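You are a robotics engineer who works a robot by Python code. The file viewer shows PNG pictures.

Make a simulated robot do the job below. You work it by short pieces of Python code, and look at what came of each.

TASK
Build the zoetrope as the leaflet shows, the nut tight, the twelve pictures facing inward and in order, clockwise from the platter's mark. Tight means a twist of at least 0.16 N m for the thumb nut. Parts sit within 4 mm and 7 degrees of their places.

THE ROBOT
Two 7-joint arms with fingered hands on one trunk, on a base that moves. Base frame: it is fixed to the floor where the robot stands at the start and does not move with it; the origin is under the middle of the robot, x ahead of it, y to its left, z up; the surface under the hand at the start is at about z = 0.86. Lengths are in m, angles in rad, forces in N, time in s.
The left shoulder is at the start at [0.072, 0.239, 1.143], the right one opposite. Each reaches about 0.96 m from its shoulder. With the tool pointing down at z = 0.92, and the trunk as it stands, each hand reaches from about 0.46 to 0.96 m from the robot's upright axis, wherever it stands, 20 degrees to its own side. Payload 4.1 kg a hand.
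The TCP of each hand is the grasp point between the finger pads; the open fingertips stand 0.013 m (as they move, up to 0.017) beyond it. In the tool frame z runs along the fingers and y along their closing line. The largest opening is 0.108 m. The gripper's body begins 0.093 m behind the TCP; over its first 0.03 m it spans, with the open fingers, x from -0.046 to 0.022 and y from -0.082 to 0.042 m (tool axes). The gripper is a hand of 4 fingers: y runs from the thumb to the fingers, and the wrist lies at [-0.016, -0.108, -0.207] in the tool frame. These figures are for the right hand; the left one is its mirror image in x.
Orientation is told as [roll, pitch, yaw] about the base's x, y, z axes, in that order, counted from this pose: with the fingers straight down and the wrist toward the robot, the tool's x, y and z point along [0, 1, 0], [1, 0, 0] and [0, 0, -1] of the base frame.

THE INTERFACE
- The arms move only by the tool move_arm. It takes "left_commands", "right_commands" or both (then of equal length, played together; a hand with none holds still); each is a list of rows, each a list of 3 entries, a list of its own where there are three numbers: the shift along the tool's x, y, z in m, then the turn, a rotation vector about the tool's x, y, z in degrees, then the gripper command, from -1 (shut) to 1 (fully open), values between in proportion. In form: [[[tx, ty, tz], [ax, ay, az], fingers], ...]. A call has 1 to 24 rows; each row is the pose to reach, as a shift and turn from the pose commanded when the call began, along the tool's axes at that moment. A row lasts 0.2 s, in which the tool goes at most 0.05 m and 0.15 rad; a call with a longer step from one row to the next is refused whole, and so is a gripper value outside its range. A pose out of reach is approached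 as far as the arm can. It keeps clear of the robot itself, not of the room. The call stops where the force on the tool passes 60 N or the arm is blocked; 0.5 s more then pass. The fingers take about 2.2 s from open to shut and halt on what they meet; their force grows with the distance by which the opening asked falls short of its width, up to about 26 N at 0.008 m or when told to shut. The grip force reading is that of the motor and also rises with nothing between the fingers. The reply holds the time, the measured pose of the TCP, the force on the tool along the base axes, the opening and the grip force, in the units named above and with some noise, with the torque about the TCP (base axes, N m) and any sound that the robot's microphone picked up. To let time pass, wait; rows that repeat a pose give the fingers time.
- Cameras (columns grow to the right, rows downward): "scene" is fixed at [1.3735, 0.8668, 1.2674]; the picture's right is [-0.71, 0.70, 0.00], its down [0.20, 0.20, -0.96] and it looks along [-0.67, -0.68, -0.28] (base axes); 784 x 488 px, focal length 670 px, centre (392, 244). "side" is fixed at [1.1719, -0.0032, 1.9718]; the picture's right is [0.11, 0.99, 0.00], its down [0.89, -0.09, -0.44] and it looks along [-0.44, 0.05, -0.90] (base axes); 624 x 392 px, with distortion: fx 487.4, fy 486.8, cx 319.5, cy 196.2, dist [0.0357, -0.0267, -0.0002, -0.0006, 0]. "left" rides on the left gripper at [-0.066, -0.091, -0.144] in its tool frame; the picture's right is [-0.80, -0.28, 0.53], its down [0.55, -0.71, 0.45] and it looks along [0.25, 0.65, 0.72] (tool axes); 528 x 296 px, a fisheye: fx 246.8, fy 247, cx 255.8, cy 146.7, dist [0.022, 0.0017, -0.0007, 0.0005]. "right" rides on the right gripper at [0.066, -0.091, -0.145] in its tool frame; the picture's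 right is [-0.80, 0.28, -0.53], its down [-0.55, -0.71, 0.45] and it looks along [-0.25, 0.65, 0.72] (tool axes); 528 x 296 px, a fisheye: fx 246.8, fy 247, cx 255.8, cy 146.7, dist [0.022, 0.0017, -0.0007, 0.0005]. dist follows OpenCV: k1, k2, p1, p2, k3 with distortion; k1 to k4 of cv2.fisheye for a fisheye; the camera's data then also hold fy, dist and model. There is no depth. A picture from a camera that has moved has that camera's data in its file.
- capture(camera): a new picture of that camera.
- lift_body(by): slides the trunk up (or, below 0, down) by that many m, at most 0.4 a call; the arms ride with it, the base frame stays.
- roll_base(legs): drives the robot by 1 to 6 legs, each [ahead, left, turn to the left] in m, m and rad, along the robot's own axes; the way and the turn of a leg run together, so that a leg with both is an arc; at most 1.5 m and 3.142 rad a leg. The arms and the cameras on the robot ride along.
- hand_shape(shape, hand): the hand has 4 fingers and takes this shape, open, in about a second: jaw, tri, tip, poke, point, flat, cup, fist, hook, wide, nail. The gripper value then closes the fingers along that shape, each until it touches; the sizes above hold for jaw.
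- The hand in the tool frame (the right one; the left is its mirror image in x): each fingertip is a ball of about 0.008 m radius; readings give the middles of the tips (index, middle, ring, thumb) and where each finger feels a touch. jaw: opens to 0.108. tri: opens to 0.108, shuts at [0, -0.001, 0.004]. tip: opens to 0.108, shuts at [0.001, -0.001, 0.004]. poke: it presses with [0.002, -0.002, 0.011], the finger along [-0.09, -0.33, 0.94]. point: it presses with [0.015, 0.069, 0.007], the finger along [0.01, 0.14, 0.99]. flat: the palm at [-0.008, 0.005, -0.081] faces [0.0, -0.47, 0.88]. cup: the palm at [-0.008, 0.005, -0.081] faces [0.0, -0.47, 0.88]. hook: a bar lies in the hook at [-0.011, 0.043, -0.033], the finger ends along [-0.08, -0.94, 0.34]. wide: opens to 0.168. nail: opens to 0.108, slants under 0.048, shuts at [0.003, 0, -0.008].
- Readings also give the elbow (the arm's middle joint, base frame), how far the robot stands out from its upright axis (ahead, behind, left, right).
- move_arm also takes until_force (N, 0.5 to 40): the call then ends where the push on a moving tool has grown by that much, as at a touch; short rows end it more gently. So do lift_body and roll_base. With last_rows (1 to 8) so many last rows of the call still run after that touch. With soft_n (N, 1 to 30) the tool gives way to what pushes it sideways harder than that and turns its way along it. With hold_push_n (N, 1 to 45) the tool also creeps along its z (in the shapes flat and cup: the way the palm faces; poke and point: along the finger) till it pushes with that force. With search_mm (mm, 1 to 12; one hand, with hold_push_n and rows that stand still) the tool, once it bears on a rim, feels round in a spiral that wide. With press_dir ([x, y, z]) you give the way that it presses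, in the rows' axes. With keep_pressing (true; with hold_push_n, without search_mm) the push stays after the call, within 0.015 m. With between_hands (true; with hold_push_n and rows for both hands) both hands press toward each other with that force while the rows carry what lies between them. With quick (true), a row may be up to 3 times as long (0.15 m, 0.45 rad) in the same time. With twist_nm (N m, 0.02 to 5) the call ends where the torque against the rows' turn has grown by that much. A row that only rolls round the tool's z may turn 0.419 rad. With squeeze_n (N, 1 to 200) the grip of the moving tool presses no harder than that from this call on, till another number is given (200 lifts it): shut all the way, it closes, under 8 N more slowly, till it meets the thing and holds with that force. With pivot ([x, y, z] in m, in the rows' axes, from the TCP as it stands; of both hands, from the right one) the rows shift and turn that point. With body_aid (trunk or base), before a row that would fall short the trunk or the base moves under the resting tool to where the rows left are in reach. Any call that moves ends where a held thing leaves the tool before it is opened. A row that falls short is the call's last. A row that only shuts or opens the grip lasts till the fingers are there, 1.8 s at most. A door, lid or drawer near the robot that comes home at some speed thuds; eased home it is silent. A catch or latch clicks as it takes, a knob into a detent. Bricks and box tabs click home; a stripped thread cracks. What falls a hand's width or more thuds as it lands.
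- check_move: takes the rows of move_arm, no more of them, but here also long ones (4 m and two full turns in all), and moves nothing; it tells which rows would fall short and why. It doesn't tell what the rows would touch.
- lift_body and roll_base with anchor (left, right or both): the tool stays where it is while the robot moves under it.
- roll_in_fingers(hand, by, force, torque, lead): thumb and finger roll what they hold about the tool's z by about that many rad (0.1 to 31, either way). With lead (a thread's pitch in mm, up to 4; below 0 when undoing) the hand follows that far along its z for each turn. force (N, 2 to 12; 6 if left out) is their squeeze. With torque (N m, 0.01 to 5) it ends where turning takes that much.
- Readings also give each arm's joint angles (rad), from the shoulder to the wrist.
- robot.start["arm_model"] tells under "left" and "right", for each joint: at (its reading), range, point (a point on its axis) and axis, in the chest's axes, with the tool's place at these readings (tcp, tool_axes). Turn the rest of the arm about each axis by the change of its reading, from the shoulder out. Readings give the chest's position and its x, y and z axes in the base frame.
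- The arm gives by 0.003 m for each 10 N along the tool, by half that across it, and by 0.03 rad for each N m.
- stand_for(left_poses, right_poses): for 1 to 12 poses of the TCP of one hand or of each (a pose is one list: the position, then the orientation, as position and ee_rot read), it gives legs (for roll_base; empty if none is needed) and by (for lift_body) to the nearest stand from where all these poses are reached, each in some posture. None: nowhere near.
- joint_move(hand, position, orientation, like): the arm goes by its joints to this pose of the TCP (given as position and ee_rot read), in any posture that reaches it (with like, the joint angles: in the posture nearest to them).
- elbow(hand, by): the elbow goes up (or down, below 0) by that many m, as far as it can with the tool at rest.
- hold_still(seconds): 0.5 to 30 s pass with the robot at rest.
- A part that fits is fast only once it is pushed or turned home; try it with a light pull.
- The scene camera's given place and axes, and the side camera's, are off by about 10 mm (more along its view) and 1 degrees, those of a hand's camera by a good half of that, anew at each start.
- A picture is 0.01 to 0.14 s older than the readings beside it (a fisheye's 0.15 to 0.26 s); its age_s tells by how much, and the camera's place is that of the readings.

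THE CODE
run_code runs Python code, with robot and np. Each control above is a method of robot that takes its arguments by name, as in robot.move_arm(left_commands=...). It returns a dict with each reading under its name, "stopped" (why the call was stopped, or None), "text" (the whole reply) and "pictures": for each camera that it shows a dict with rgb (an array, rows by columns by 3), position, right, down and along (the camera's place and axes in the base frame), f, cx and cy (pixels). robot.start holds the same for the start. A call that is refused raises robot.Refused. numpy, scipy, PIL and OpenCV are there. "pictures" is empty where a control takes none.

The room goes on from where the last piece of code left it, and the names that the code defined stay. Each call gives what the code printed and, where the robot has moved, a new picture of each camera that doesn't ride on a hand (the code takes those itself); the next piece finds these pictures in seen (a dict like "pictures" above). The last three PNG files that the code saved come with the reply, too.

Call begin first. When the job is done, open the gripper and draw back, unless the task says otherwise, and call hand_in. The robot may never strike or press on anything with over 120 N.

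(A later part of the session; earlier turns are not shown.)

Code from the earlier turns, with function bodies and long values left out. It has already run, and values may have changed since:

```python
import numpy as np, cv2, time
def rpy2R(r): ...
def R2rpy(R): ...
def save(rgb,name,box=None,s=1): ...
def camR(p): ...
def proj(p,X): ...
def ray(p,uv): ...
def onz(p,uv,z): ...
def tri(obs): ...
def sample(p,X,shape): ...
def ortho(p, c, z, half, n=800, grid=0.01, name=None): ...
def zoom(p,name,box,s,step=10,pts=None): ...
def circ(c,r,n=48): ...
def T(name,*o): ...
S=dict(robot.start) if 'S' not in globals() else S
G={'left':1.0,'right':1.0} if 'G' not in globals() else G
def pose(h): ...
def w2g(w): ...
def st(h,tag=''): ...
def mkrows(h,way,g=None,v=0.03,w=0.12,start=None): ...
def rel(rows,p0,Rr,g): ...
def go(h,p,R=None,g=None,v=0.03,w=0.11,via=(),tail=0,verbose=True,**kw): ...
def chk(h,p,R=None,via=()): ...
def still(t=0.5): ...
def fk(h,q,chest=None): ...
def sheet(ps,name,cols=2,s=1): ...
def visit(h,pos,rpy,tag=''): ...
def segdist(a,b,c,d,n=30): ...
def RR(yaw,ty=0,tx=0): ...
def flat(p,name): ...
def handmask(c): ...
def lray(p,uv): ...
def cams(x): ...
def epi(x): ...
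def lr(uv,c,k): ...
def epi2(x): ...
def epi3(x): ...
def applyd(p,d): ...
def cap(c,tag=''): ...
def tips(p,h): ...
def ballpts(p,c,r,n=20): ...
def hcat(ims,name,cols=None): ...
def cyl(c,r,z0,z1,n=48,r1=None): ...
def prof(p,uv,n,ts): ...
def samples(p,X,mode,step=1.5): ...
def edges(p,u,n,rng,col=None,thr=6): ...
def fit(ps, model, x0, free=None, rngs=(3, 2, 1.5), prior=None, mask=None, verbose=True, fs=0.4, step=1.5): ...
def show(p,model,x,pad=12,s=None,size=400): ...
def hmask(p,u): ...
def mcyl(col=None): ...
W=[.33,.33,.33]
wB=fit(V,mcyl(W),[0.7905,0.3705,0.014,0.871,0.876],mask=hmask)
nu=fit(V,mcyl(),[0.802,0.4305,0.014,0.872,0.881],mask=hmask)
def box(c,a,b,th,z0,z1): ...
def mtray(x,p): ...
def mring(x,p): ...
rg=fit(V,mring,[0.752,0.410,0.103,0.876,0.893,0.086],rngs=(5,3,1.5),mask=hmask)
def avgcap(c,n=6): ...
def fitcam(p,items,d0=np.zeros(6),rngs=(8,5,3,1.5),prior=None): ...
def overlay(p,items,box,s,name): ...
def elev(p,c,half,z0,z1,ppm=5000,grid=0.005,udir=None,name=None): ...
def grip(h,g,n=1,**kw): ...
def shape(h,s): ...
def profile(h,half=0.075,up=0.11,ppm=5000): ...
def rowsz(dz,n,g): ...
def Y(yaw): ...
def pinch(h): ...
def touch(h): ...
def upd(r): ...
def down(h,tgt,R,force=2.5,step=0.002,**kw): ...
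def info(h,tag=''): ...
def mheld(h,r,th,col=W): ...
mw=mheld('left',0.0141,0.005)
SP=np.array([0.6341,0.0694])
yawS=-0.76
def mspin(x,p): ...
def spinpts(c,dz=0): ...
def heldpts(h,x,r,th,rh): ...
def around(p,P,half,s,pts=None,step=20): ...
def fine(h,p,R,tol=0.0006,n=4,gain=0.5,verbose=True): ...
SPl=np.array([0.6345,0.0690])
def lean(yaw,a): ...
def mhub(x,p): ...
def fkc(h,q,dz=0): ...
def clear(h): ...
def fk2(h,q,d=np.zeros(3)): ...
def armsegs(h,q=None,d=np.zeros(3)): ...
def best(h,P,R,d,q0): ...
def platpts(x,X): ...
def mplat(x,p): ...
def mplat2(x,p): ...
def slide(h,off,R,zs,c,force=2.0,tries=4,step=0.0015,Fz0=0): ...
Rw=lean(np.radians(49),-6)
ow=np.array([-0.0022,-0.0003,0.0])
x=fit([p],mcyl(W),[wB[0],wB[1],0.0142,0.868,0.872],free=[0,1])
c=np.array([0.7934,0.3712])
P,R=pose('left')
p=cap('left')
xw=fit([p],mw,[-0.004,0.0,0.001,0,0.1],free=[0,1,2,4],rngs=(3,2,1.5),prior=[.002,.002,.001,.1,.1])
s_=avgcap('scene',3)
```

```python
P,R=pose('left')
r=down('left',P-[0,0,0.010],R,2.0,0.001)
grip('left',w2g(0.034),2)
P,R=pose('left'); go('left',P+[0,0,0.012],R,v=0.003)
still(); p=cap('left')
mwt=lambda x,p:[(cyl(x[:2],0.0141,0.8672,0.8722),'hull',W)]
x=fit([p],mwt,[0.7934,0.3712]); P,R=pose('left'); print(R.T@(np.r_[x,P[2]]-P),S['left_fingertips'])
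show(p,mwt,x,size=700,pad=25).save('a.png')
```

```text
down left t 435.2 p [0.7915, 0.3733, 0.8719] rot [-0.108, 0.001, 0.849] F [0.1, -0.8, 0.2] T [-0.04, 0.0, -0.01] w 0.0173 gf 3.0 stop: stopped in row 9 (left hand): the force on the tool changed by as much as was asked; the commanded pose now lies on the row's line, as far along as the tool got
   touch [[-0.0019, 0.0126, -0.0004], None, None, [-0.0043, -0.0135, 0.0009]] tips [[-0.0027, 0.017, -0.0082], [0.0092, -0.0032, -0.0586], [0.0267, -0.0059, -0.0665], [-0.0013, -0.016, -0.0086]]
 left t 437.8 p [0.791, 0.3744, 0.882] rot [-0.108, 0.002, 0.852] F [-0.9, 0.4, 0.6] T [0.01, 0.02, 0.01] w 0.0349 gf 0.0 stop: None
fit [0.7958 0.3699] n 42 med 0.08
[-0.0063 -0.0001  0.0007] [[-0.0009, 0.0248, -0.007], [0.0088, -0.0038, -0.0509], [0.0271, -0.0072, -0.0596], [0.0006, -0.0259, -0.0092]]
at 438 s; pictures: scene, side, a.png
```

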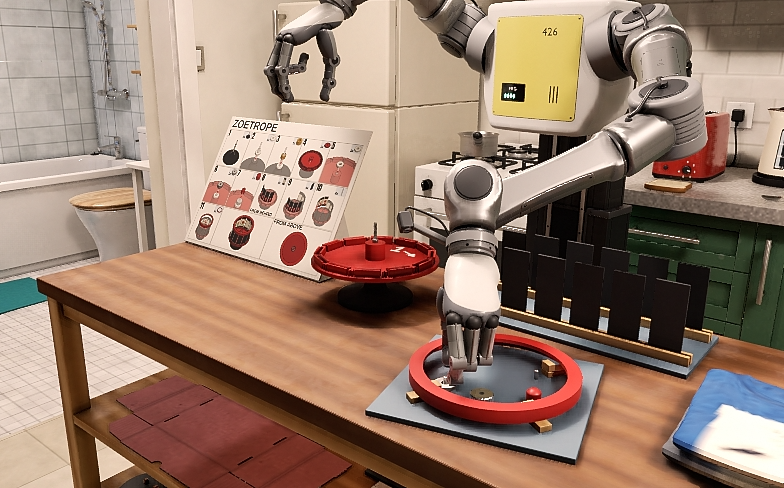

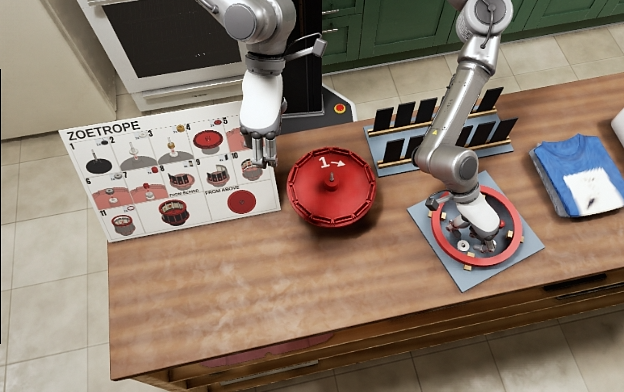

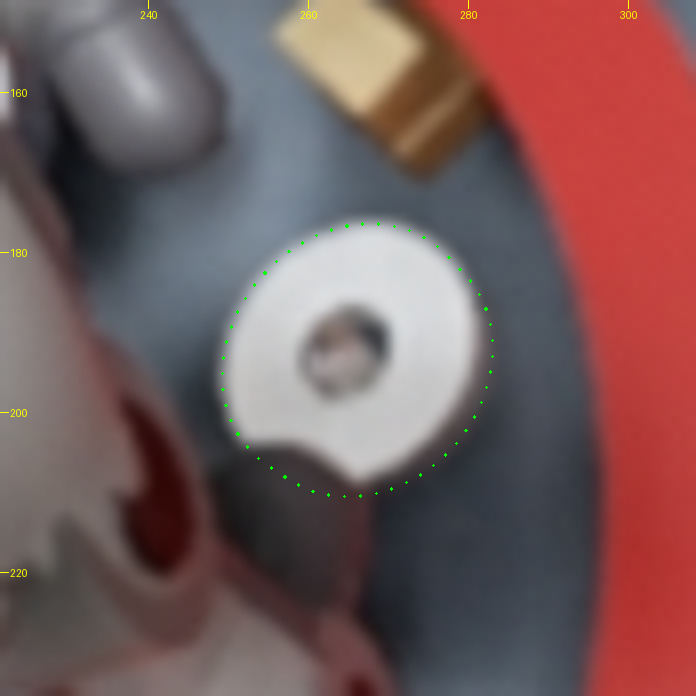

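```python
Rw=lean(np.radians(45),-4); ow=np.array([-0.0008,-0.0003,0.0]); c=np.array([0.7956,0.3698])
fine('left',np.r_[c,0.879]-Rw@ow,Rw)
r=down('left',np.r_[c,0.865]-Rw@ow,Rw,2.0,0.001)
P,R=pose('left'); print('centre at',P+R@ow,c)
p=cap('left'); x=fit([p],mwt,c); print(R.T@(np.r_[x,P[2]]-P))
if np.linalg.norm((P+R@ow)[:2]-c)<0.0025 and P[2]<0.872:
    grip('left',G['left'],4,hold_push_n=3); info('left','press')
    grip('left',-1,6,hold_push_n=3,squeeze_n=5); info('left','shut')
    r=upd(robot.move_arm(left_commands=[[list(R.T@np.array([0,0,0.002*(i+1)])),[0,0,0],-1.0] for i in range(5)]))
    for i in range(2): still(1.0); info('left')
p=cap('left'); s_=avgcap('scene',3); P,R=pose('left')
xw=fit([p],mw,[-0.001,0.0,0.001,0,0.05],free=[0,1,2,4],rngs=(3,2,1.5),prior=[.002,.002,.001,.1,.1])
hcat([show(p,mw,xw,size=700,pad=25),show(s_,mw,xw,size=700,pad=25)],'a.png')
```

```text
fine left [ 0.2 -0.7  1.7] rot 0.005 n 3 t 442.9
down left t 445.9 p [0.7947, 0.3703, 0.8689] rot [-0.071, 0.002, 0.781] F [-1.2, 1.4, -0.9] T [-0.03, -0.01, 0.04] w 0.0342 gf 0.1 stop: stopped in row 13 (left hand): the force on the tool changed by as much as was asked; the commanded pose now lies on the row's line, as far along as the tool got
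   touch [[-0.0077, 0.0315, -0.0102], None, None, None] tips [[-0.0004, 0.0245, -0.0074], [0.0088, -0.0038, -0.0509], [0.0271, -0.0072, -0.0596], [0.0006, -0.0259, -0.0092]]
centre at [0.795  0.3695 0.869 ] [0.7956 0.3698]
fit [0.7946 0.3691] n 53 med 0.12
[-0.0008 -0.0009  0.0001]
press left t 447.2 p [0.7963, 0.3703, 0.8691] rot [-0.071, 0.0, 0.781] F [-0.5, 1.9, 4.0] T [0.02, -0.07, 0.05] w 0.0344 gf 0.1 stop: None
   touch [[-0.005, 0.024, -0.0016], None, None, None] tips [[-0.0005, 0.0246, -0.0085], [0.0006, -0.0259, -0.0092]]
shut left t 449.4 p [0.795, 0.3705, 0.8692] rot [-0.069, 0.003, 0.786] F [-1.9, 1.8, 2.2] T [-0.04, -0.02, 0.05] w 0.0221 gf 4.8 stop: None
   touch [[-0.0023, 0.0134, -0.0049], None, None, [-0.001, -0.0132, -0.0041]] tips [[-0.0029, 0.0175, -0.008], [-0.0003, -0.0194, -0.0085]]
 left t 452.5 p [0.7955, 0.3705, 0.8782] rot [-0.072, 0.001, 0.79] F [0.3, -1.2, 0.0] T [0.0, 0.01, 0.01] w 0.0192 gf 3.3 stop: None
   touch [[0.0021, 0.0135, -0.0007], None, None, [0.0045, -0.0127, -0.0007]] tips [[-0.0028, 0.0174, -0.0068], [-0.0007, -0.0181, -0.0091]]
 left t 453.5 p [0.7955, 0.3705, 0.8782] rot [-0.072, 0.001, 0.79] F [0.0, 0.3, 0.1] T [-0.03, 0.0, 0.01] w 0.0192 gf 3.5 stop: None
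   touch [[0.0026, 0.0131, -0.0006], None, None, [0.0037, -0.013, -0.0009]] tips [[-0.0028, 0.0174, -0.0068], [-0.0007, -0.0181, -0.0091]]
fit [ 0.0001  0.0001  0.0036  0.     -0.0776] n 40 med 0.32
at 454 s; pictures: scene, side, a.png
```

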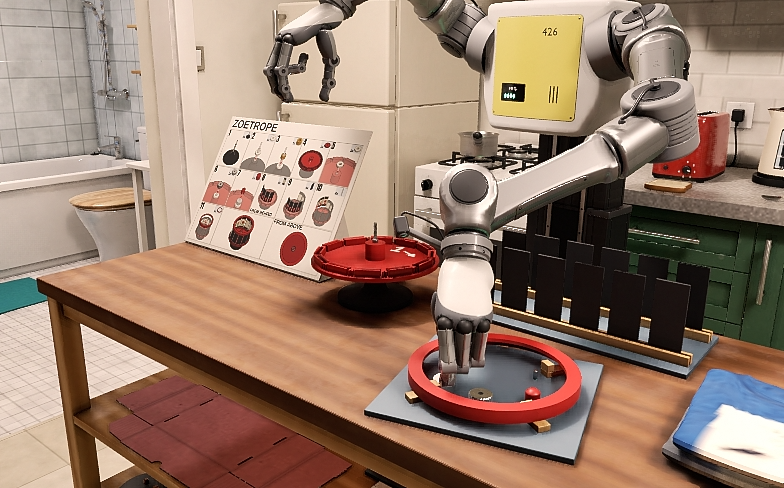

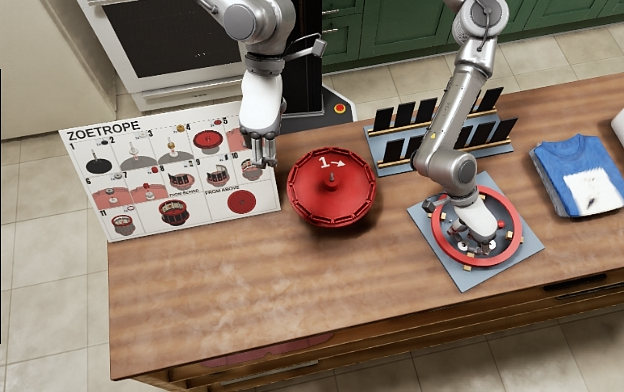

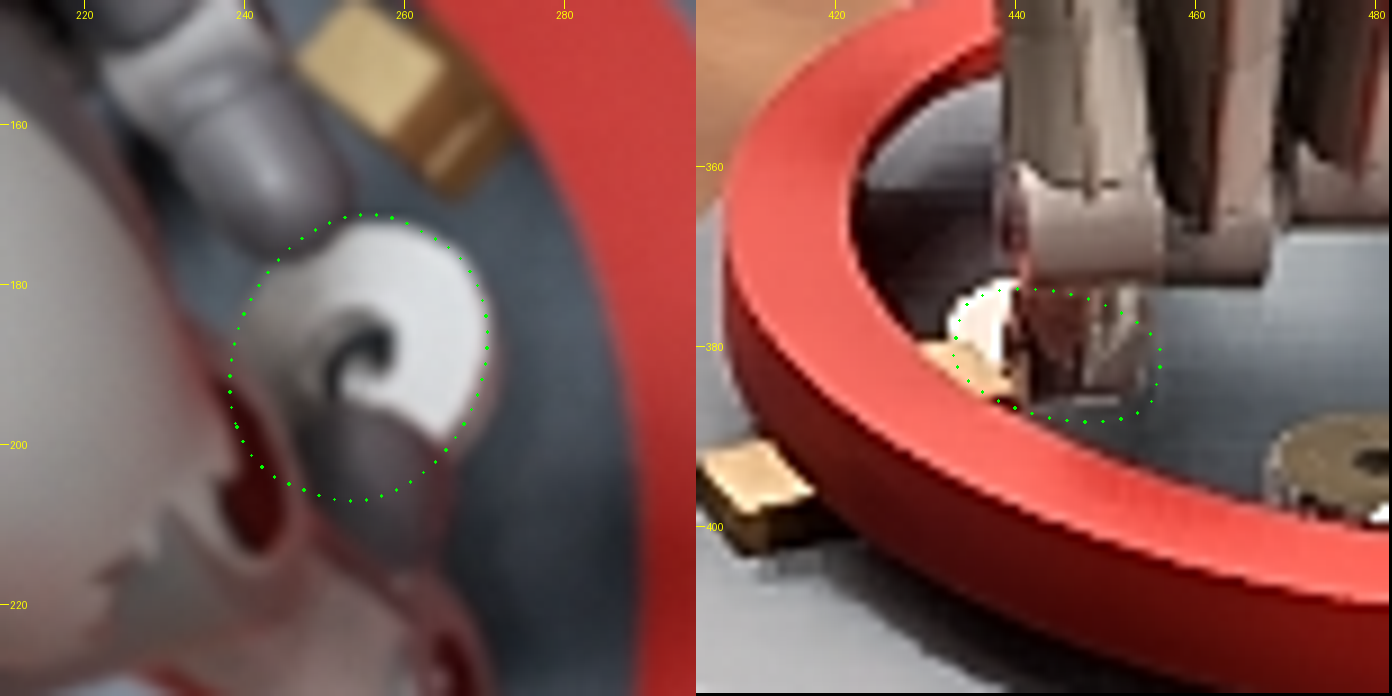

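```python
P,R=pose('left')
go('left',P+[0,0,0.03],R,v=0.004,verbose=False); info('left')
assert S['left_gripper_width']>0.016
Rt=lean(yawS,-4)
go('left',np.r_[SPl,1.03],Rt,via=[([0.77,0.33,1.03],Rw)],v=0.02,w=0.08); info('left')
fine('left',np.r_[SPl,1.006],Rt)
still(); p=cap('left'); s_=avgcap('scene',3)
xw=fit([p,s_],mw,[-0.001,0.0,0.001,0,0],free=[0,1,2,3,4],rngs=(3,2,1.5),prior=[.002,.002,.001,.1,.2])
P,R=pose('left'); print('washer',P+R@xw[:3])
pts=np.r_[spinpts(SP),heldpts('left',xw,0.014,0.005,0.0047)]
hcat([around(p,P-[0,0,0.02],50,7,pts),around(s_,P-[0,0,0.01],29,12,pts)],'a.png')
```

```text
left t 455.6 p [0.7941, 0.3702, 0.9082] rot [-0.072, 0.001, 0.792] F [-0.7, 0.1, -0.5] T [-0.04, -0.03, 0.02] w 0.0192 gf 2.8 stop: None
   touch [[0.0024, 0.0128, -0.001], None, None, [0.0037, -0.0127, -0.0008]] tips [[-0.0028, 0.0174, -0.0068], [-0.0007, -0.0181, -0.0091]]
 left t 461.9 p [0.6334, 0.0661, 1.0319] rot [-0.074, 0.0, -0.759] F [0.6, 0.0, 0.1] T [0.0, -0.03, -0.01] w 0.0192 gf 3.1 stop: None
 left t 461.9 p [0.6334, 0.0661, 1.0319] rot [-0.074, 0.0, -0.759] F [0.6, 0.0, 0.1] T [0.0, -0.03, -0.01] w 0.0192 gf 3.1 stop: None
   touch [[0.0032, 0.0126, -0.0008], None, None, [0.0049, -0.0132, -0.0012]] tips [[-0.0028, 0.0174, -0.0068], [-0.0007, -0.0181, -0.0091]]
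fine left [-1.1  0.9 -0.6] rot 0.002 n 3 t 466.1
fit [0.0005 0.0028 0.0022 0.2044 0.216 ] n 65 med 0.32
washer [0.6357 0.0684 1.0031]
at 467 s; pictures: scene, side, a.png
```

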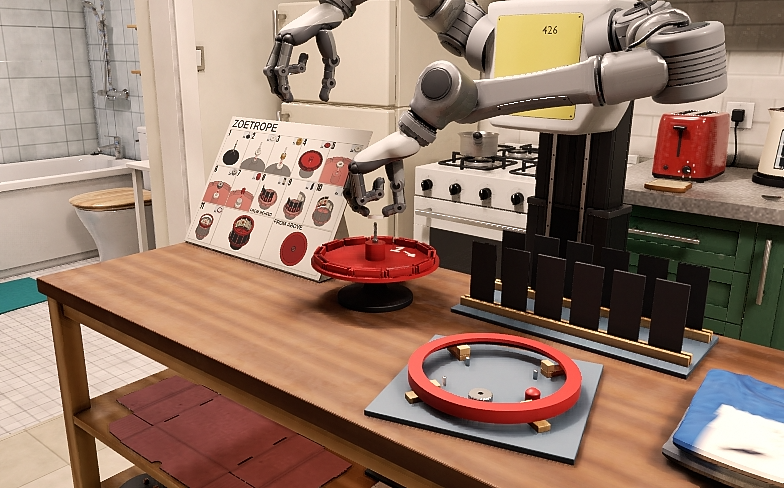

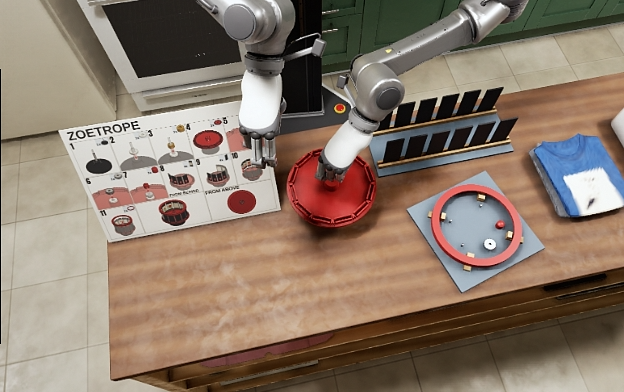

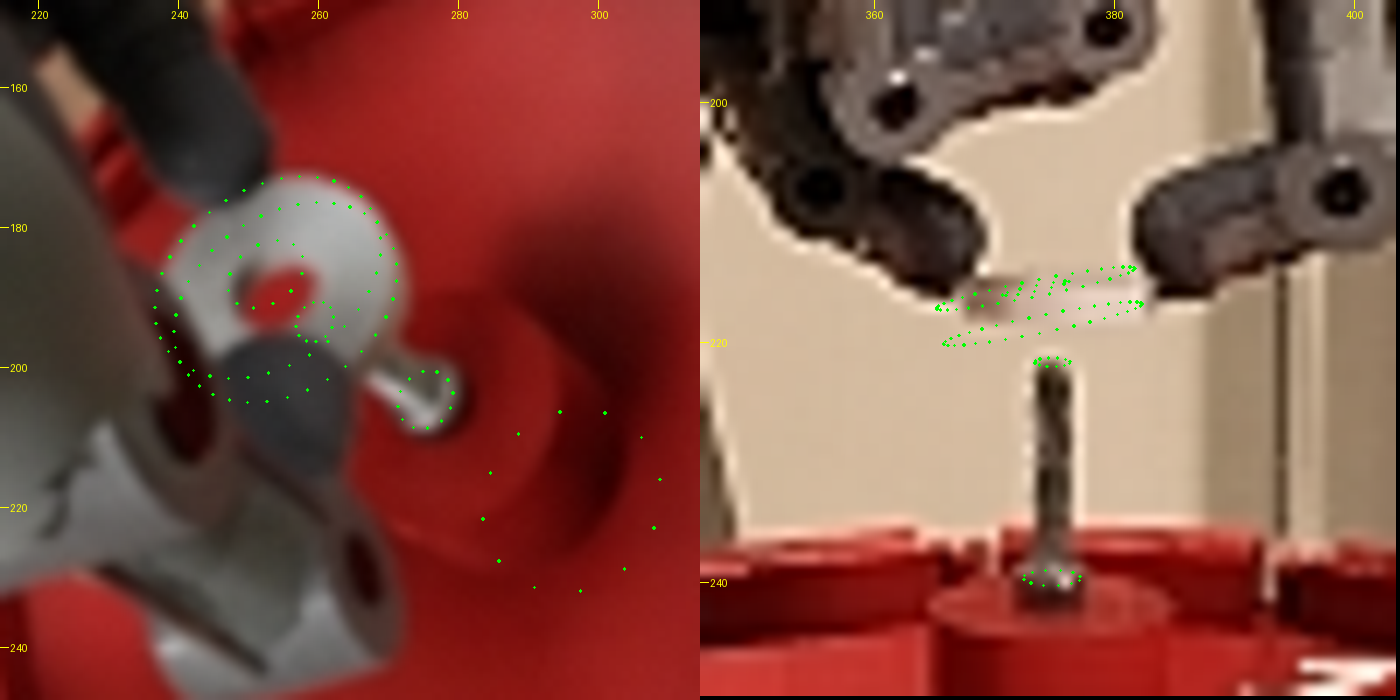

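```python
Rt=lean(yawS,-16); ow=np.array([-0.0003,0.0,0.0015])
fine('left',np.r_[SPl,1.004]-Rt@ow,Rt)
still(); p=cap('left'); s_=avgcap('scene',3); info('left')
mw2=lambda x,p:[(mw(x,p)[0][0],'hull',[0,.5,.5] if p['cam']=='left' else None)]
xw=fit([p],mw2,[-0.0003,0.0,0.0015,0,0.28],free=[0,1,4],rngs=(3,2,1.5),prior=[.002,.002,.001,.1,.1])
P,R=pose('left'); print('washer',P+R@xw[:3])
def mshaft(x,p): return [(cyl(x[:2],0.004,0.9605,0.9645,24),'hull',[-0.5,.5,.5])]
sh=fit([p],mshaft,SP)
pts=np.r_[spinpts(sh),heldpts('left',xw,0.014,0.005,0.0047)]
hcat([around(p,P-[0,0,0.02],50,7,pts),around(s_,P-[0,0,0.01],29,12,np.r_[spinpts(SP),heldpts('left',xw,0.014,0.005,0.0047)])],'a.png')
```

```text
fine left [ 0.5 -0.5  0.5] rot 0.001 n 3 t 469.9
 left t 470.4 p [0.6355, 0.0691, 1.0059] rot [-0.28, -0.001, -0.76] F [0.1, 0.5, -0.2] T [0.02, -0.03, 0.0] w 0.0192 gf 3.0 stop: None
   touch [[0.0031, 0.0133, -0.0015], None, None, [0.0048, -0.013, -0.001]] tips [[-0.0015, 0.0175, -0.0072], [-0.0007, -0.0181, -0.0091]]
fit [-0.0022  0.0002  0.0015  0.      0.2368] n 50 med 0.08
washer [0.634  0.0671 1.0051]
fit [0.6365 0.0701] n 8 med 0.14
at 470 s; pictures: scene, side, a.png
```

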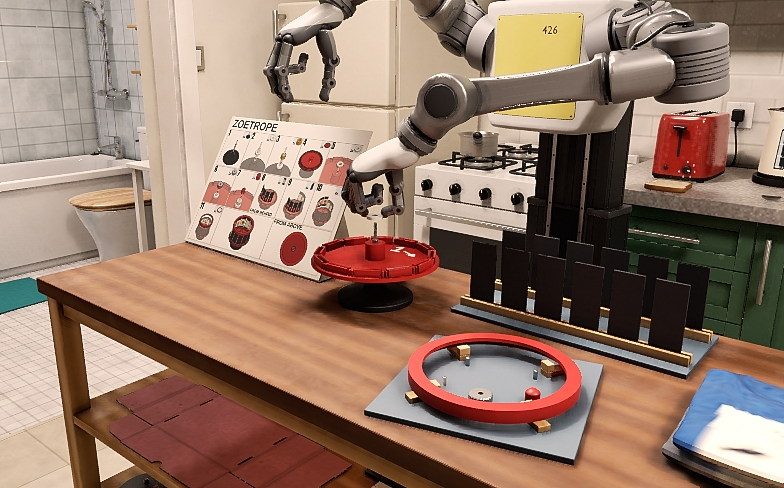

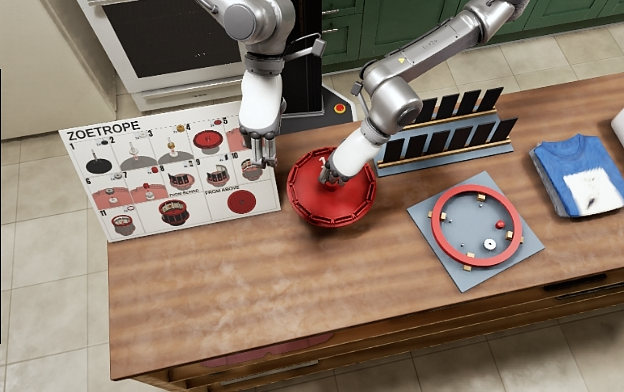

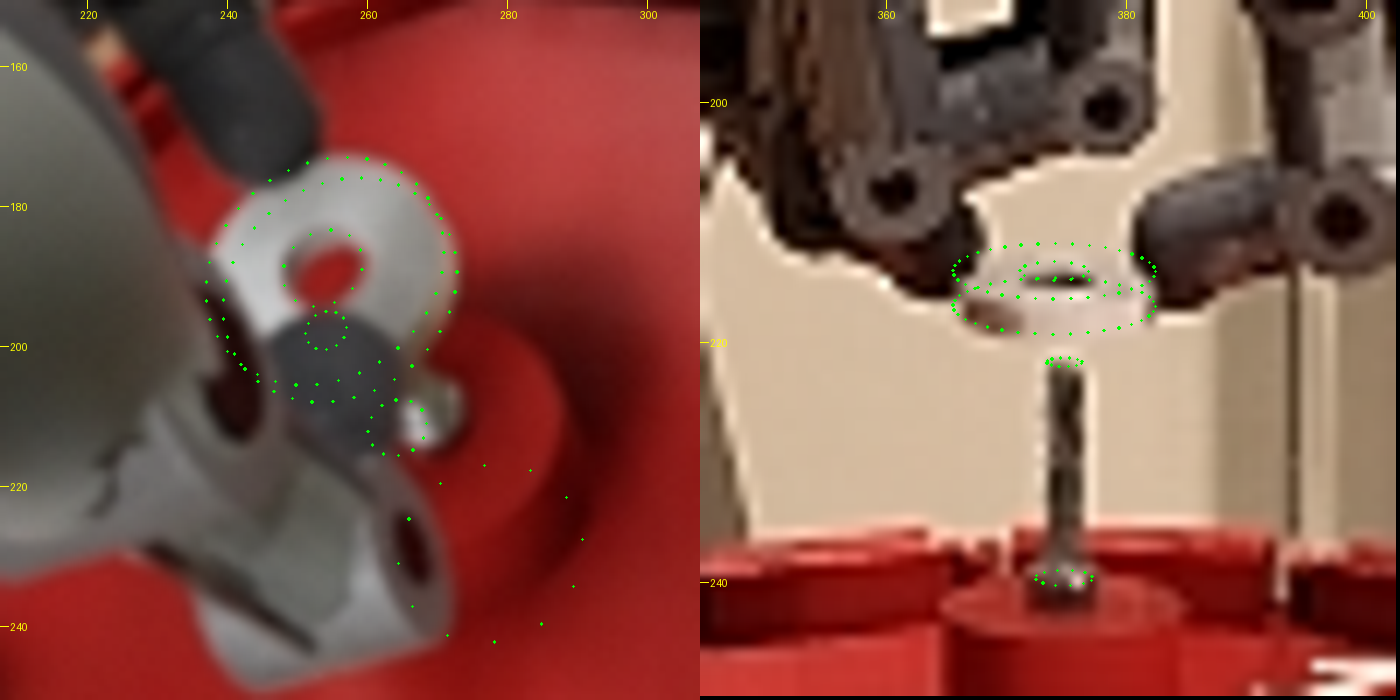

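```python
print(onz(p,(268.7,209),0.9645))
ow=xw[:3].copy(); c=np.array([0.6336,0.0684])
fine('left',np.r_[c,1.0005]-Rt@ow,Rt)
s_=avgcap('scene',3); P,R=pose('left'); a=around(s_,P-[0,0,0.01],29,12)
ok=slide('left',ow,Rt,0.975,c,force=1.3,step=0.0012)
still(); p=cap('left'); s_=avgcap('scene',3); P,R=pose('left')
hcat([a,around(p,P,50,7),around(s_,P,29,12)],'a.png')
```

```text
[[0.6335 0.0664 0.9645]]
fine left [-0.3  0.9 -0.4] rot 0.007 n 3 t 474.7
down left t 479.2 p [0.6347, 0.0703, 0.9751] rot [-0.277, -0.002, -0.755] F [0.0, 0.3, 0.1] T [0.03, 0.0, 0.02] w 0.0192 gf 3.1 stop: None
   touch [[0.0032, 0.014, -0.0014], None, None, [0.0051, -0.0127, -0.0004]] tips [[-0.0015, 0.0175, -0.0072], [0.0093, -0.0026, -0.0584], [0.0271, -0.0071, -0.0659], [-0.0007, -0.0181, -0.0091]]
at 480 s; pictures: scene, side
```

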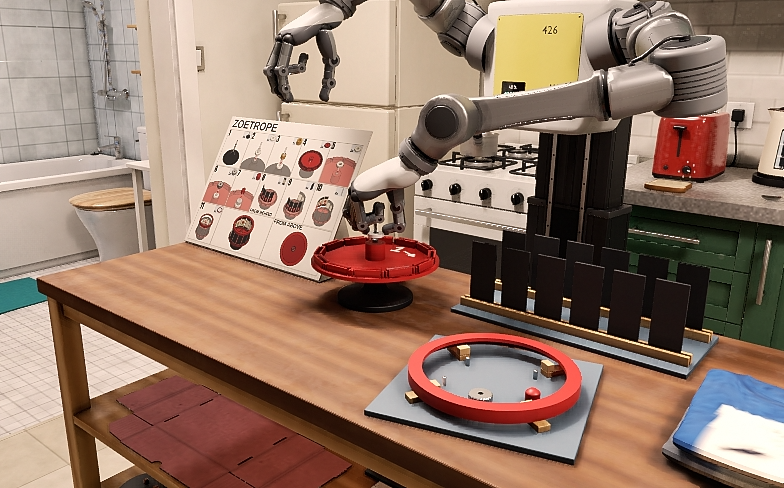

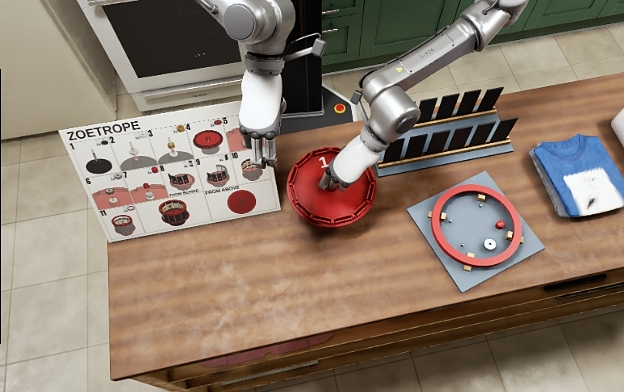

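```python
ok=slide('left',ow,Rt,0.9625,[0.6334,0.0680],force=1.3,step=0.001)
still(); p=cap('left'); s_=avgcap('scene',3); P,R=pose('left'); print(ok,P+R@ow)
hcat([around(p,P,50,7),around(s_,P,29,12)],'a.png')
```

```text
down left t 482.9 p [0.6359, 0.0694, 0.9669] rot [-0.277, -0.002, -0.755] F [-0.7, -0.7, 0.2] T [0.0, 0.02, 0.01] w 0.0192 gf 3.4 stop: stopped in row 12 (left hand): the force on the tool changed by as much as was asked; the commanded pose now lies on the row's line, as far along as the tool got
   touch [[0.0021, 0.0134, -0.0023], None, None, [0.005, -0.0124, -0.0009]] tips [[-0.0032, 0.0173, -0.0082], [0.0093, -0.0026, -0.0584], [0.0271, -0.0071, -0.0659], [-0.0007, -0.0181, -0.0091]]
   F [-0.06 -0.1  -0.26] at [0.6344 0.0674 0.9661]
down left t 484.9 p [0.6353, 0.0698, 0.9634] rot [-0.287, 0.003, -0.756] F [-0.2, 0.3, 0.1] T [-0.02, 0.01, -0.01] w 0.0197 gf 2.7 stop: stopped in row 4 (left hand): the force on the tool changed by as much as was asked; the commanded pose now lies on the row's line, as far along as the tool got
   touch [[0.0033, 0.0133, -0.0013], None, None, [0.004, -0.0126, -0.0008]] tips [[-0.0021, 0.0173, -0.008], [0.0093, -0.0026, -0.0584], [0.0271, -0.0071, -0.0659], [-0.0007, -0.0181, -0.0091]]
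   F [ 0.16 -0.37  0.36] at [0.6338 0.0678 0.9626]
down left t 485.9 p [0.6354, 0.07, 0.9634] rot [-0.276, 0.001, -0.764] F [-0.6, -0.6, 0.7] T [0.01, -0.02, -0.02] w 0.0197 gf 2.5 stop: None
   touch [[0.0033, 0.0131, -0.0003], None, None, [0.0039, -0.013, -0.0007]] tips [[-0.0021, 0.0173, -0.008], [0.0093, -0.0026, -0.0584], [0.0271, -0.0071, -0.0659], [-0.0007, -0.0181, -0.0091]]
True [0.6339 0.068  0.9625]
at 486 s; pictures: scene, side, a.png
```

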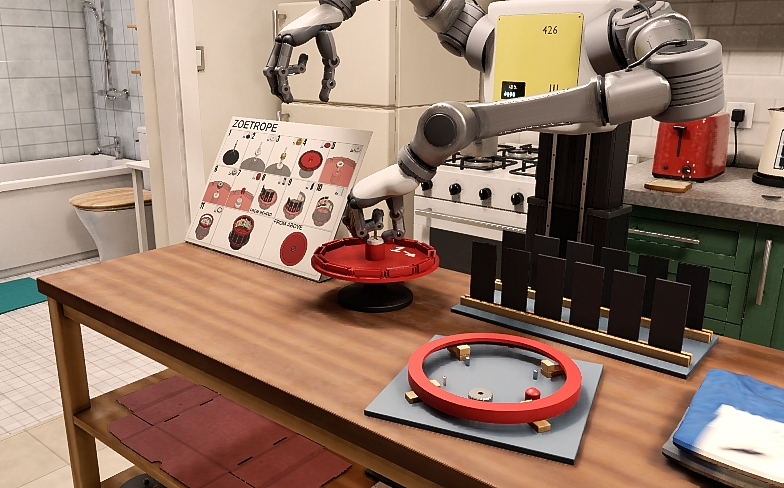

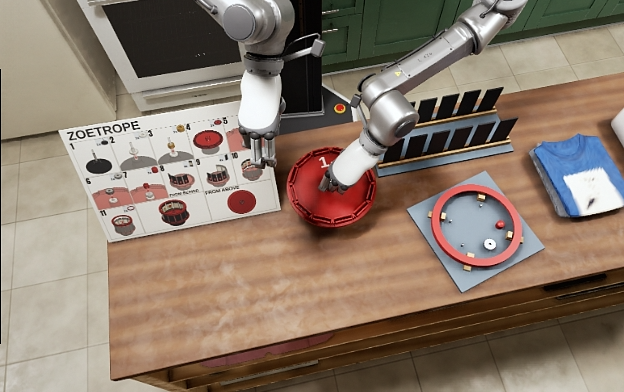

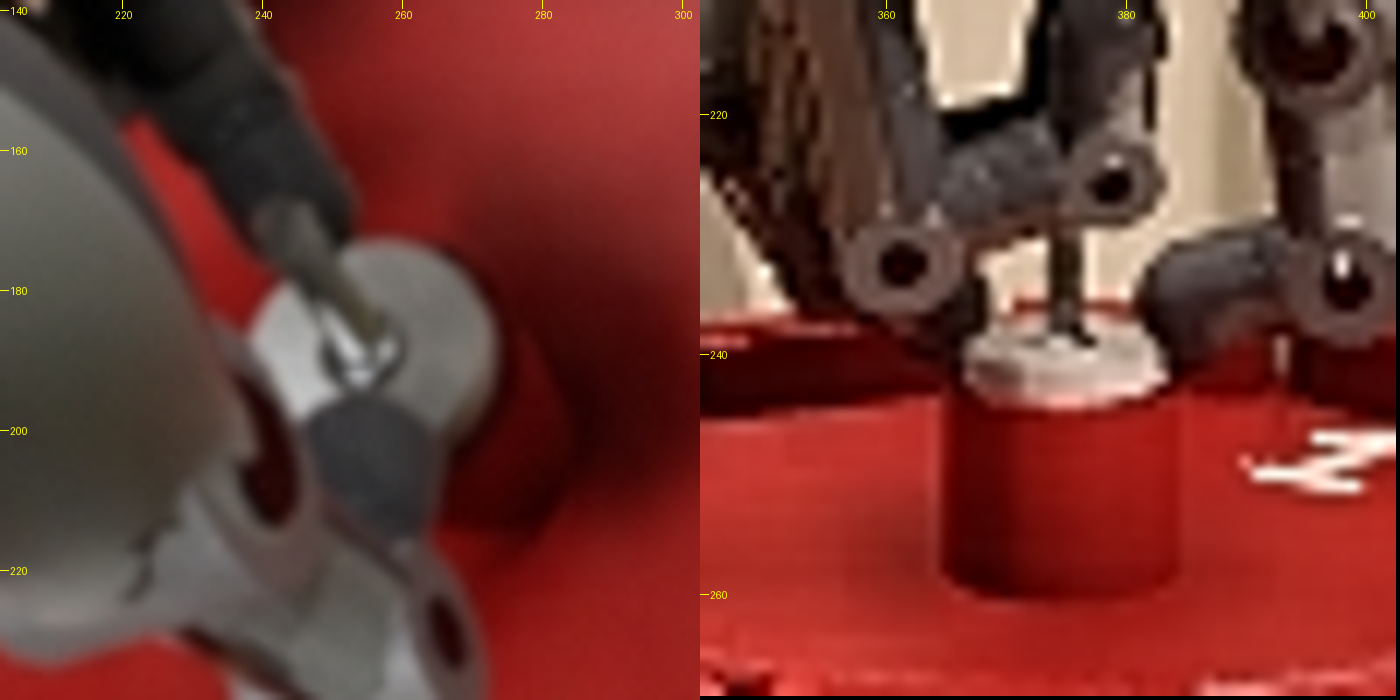

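```python
grip('left',w2g(0.034),2); info('left')
P,R=pose('left')
r=down('left',np.r_[P[:2]+Rt[:2,0]*0.003,1.03],Rt,4.0,0.004)
still(); s_=avgcap('scene',4)
a=elev(s_,SP,0.03,0.93,1.005,9000)
go('left',[0.70,0.40,1.06],Y(0),via=[([0.66,0.16,1.06],Y(-0.5))],verbose=False)
L=[]
for pos,rpy in [([0.80,0.47,0.95],[0,0,0]),([0.80,0.46,0.94],[0,-0.25,0]),([0.79,0.46,0.94],[0,0,0.8])]:
    L.append(visit('left',pos,rpy,'nut'))
hcat([a]+[elev(p,nu,0.03,0.855,0.93,9000) for p in L[:2]],'a.png')
hcat([around(p,np.r_[nu[:2],0.88],30,8) for p in L],'b.png')
```

```text
left t 487.7 p [0.6354, 0.0701, 0.9633] rot [-0.276, 0.001, -0.764] F [1.3, -0.1, 0.1] T [0.01, -0.01, -0.01] w 0.0341 gf 0.0 stop: None
   touch None tips [[-0.0013, 0.0251, -0.0067], [0.0011, -0.0252, -0.0094]]
down left t 491.8 p [0.6377, 0.0716, 1.0312] rot [-0.276, 0.001, -0.764] F [-0.6, 1.1, -1.0] T [-0.01, -0.01, -0.03] w 0.0336 gf 0.0 stop: None
   touch None tips [[-0.0013, 0.0251, -0.0067], [0.0086, -0.0042, -0.0511], [0.0263, -0.0083, -0.0601], [0.0011, -0.0252, -0.0094]]
81 [0.8007, 0.4707, 0.9487] [0.001, -0.003, 0.003] elbow [0.3782, 0.4795, 1.2301] [1.105, 0.974, -1.332, 1.044, 1.306, -0.649, 0.449]
82 [0.7997, 0.4585, 0.9409] [0.004, -0.251, -0.004] elbow [0.3326, 0.5129, 1.191] [0.906, 1.03, -1.218, 1.22, 0.726, -0.433, 0.901]
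83 [0.7912, 0.4597, 0.9408] [0.001, 0.006, 0.796] elbow [0.3887, 0.4486, 1.1865] [1.016, 0.838, -1.147, 1.079, 0.73, -1.168, 1.424]
at 502 s; pictures: scene, side, a.png, b.png
```

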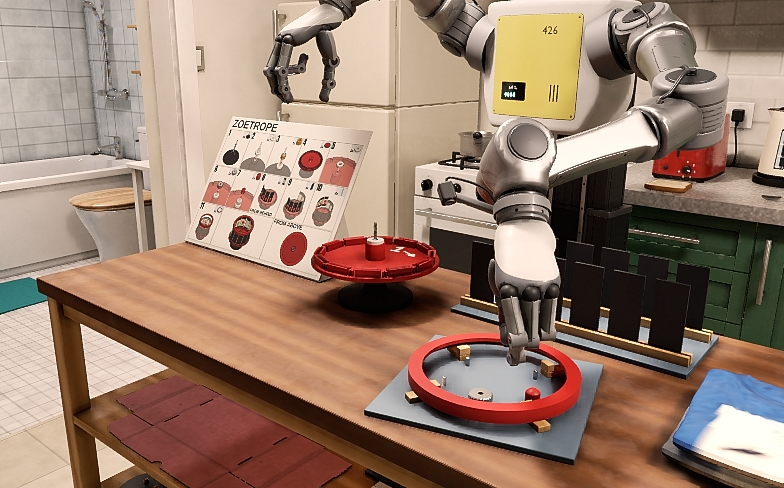

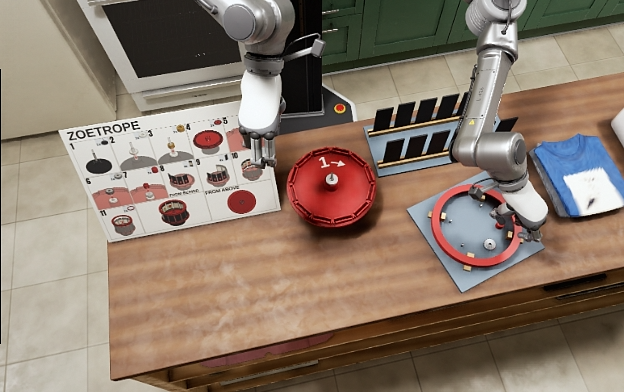

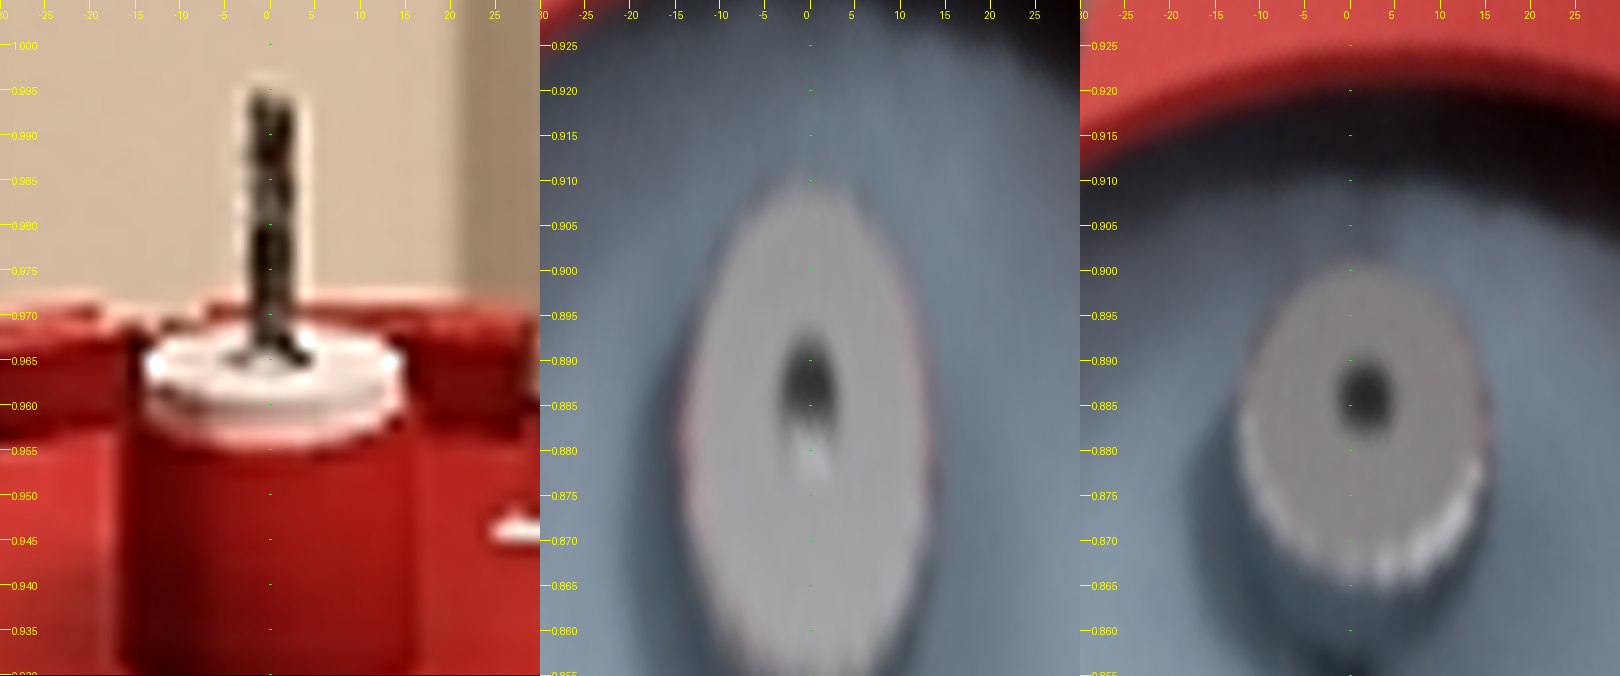

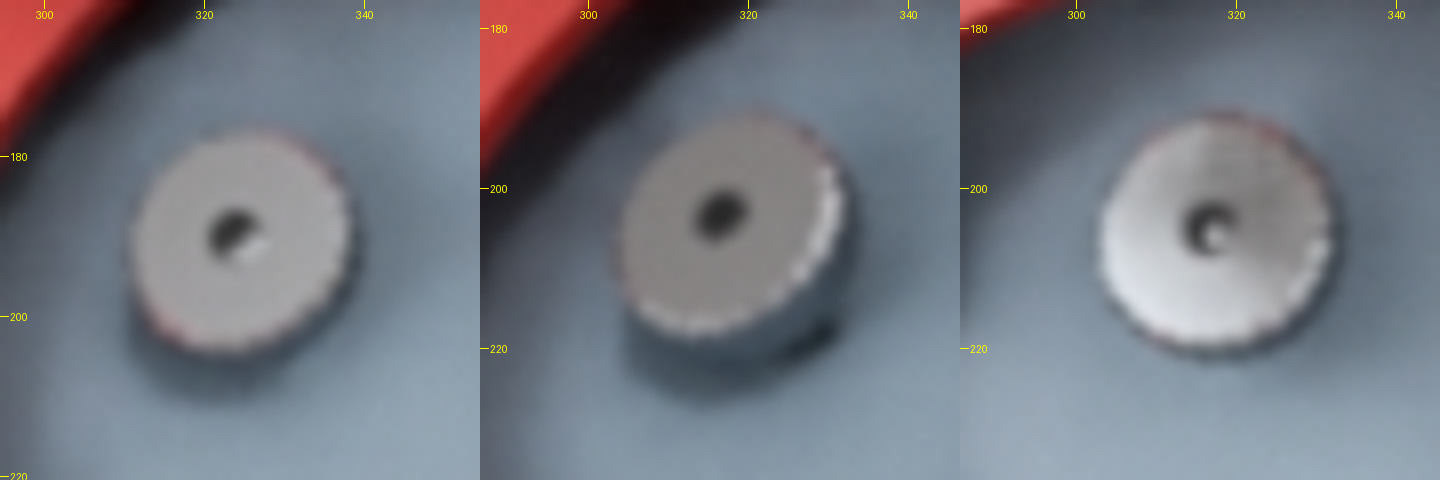

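```python
mnt=lambda x,p:[(circ([x[0],x[1],x[2]],x[3]),'loop',None)]
n2=fit(L,mnt,[0.799,0.429,0.884,0.0132]); 
rg2=fit(L,mring,rg,free=[0,1],mask=hmask)
go('left',[0.78,0.44,0.99],Y(0.3),verbose=False)
shape('left','tip'); grip('left',w2g(0.034),2)
Rn=Y(np.radians(-40))
print(chk('left',np.r_[n2[:2],0.883],Rn)[:300])
```

```text
fit [0.8008 0.4295 0.8819 0.0137] n 159 med 0.44
fit [0.7484 0.4079 0.1061 0.8767 0.8911 0.0878] n 1040 med 0.46
every row is in reach
left fingertips at the last pose, as now bent (base frame): [[0.819, 0.413, 0.881], [0.804, 0.44, 0.936], [0.812, 0.455, 0.945], [0.783, 0.447, 0.882]]
at 506 s; pictures: scene, side
```

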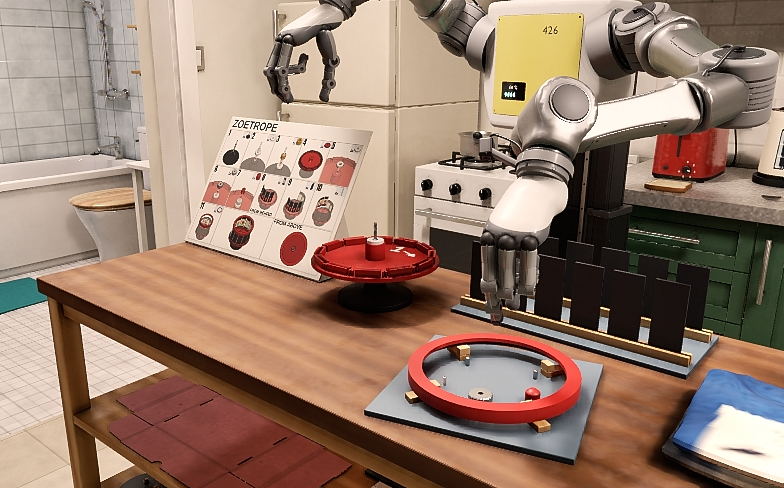

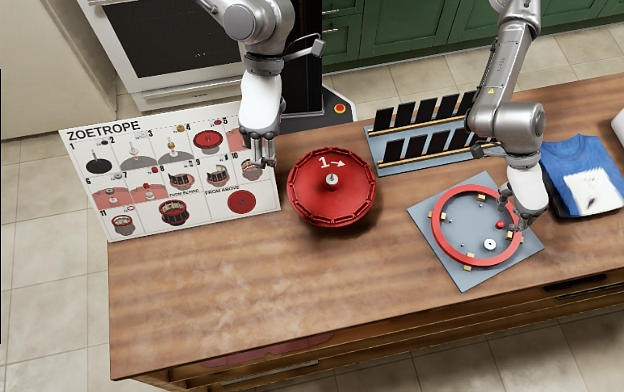

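```python
on=np.array([0.0008,-0.0003,0.0033])
go('left',np.r_[n2[:2],0.95],Rn)
fine('left',np.r_[n2[:2],0.908]-Rn@on,Rn); print(S['left_elbow'],S['left_joint angles'],S['left_gripper_width'],S['left_fingertips'])
still(); p=cap('left'); s_=avgcap('scene',3)
x=fit([p],mnt,[n2[0],n2[1],0.8825,0.0137],free=[0,1])
P,R=pose('left'); hcat([around(p,P,60,6,circ([x[0],x[1],x[2]],x[3])),around(s_,P-[0,0,0.01],36,10,circ([x[0],x[1],x[2]],x[3]))],'a.png')
```

```text
left t 508.9 p [0.7991, 0.4296, 0.9504] rot [0.011, -0.005, -0.69] F [-0.1, -0.1, -0.3] T [-0.02, -0.01, 0.03] w 0.0345 gf 0.1 stop: None
fine left [-2.9 -9.5  3.8] rot 0.015 n 3 t 522.2
[0.4304, 0.3782, 1.1982] [1.101, 0.632, -0.62, 0.4, 1.538, -1.058, -1.004] 0.0352 [[-0.0002, 0.0247, 0.0041], [0.0088, -0.0045, -0.0509], [0.0263, -0.0083, -0.0601], [0.0016, -0.025, 0.0027]]
fit [0.7995 0.4296 0.8825 0.0137] n 50 med 0.41
at 523 s; pictures: scene, side, a.png
```

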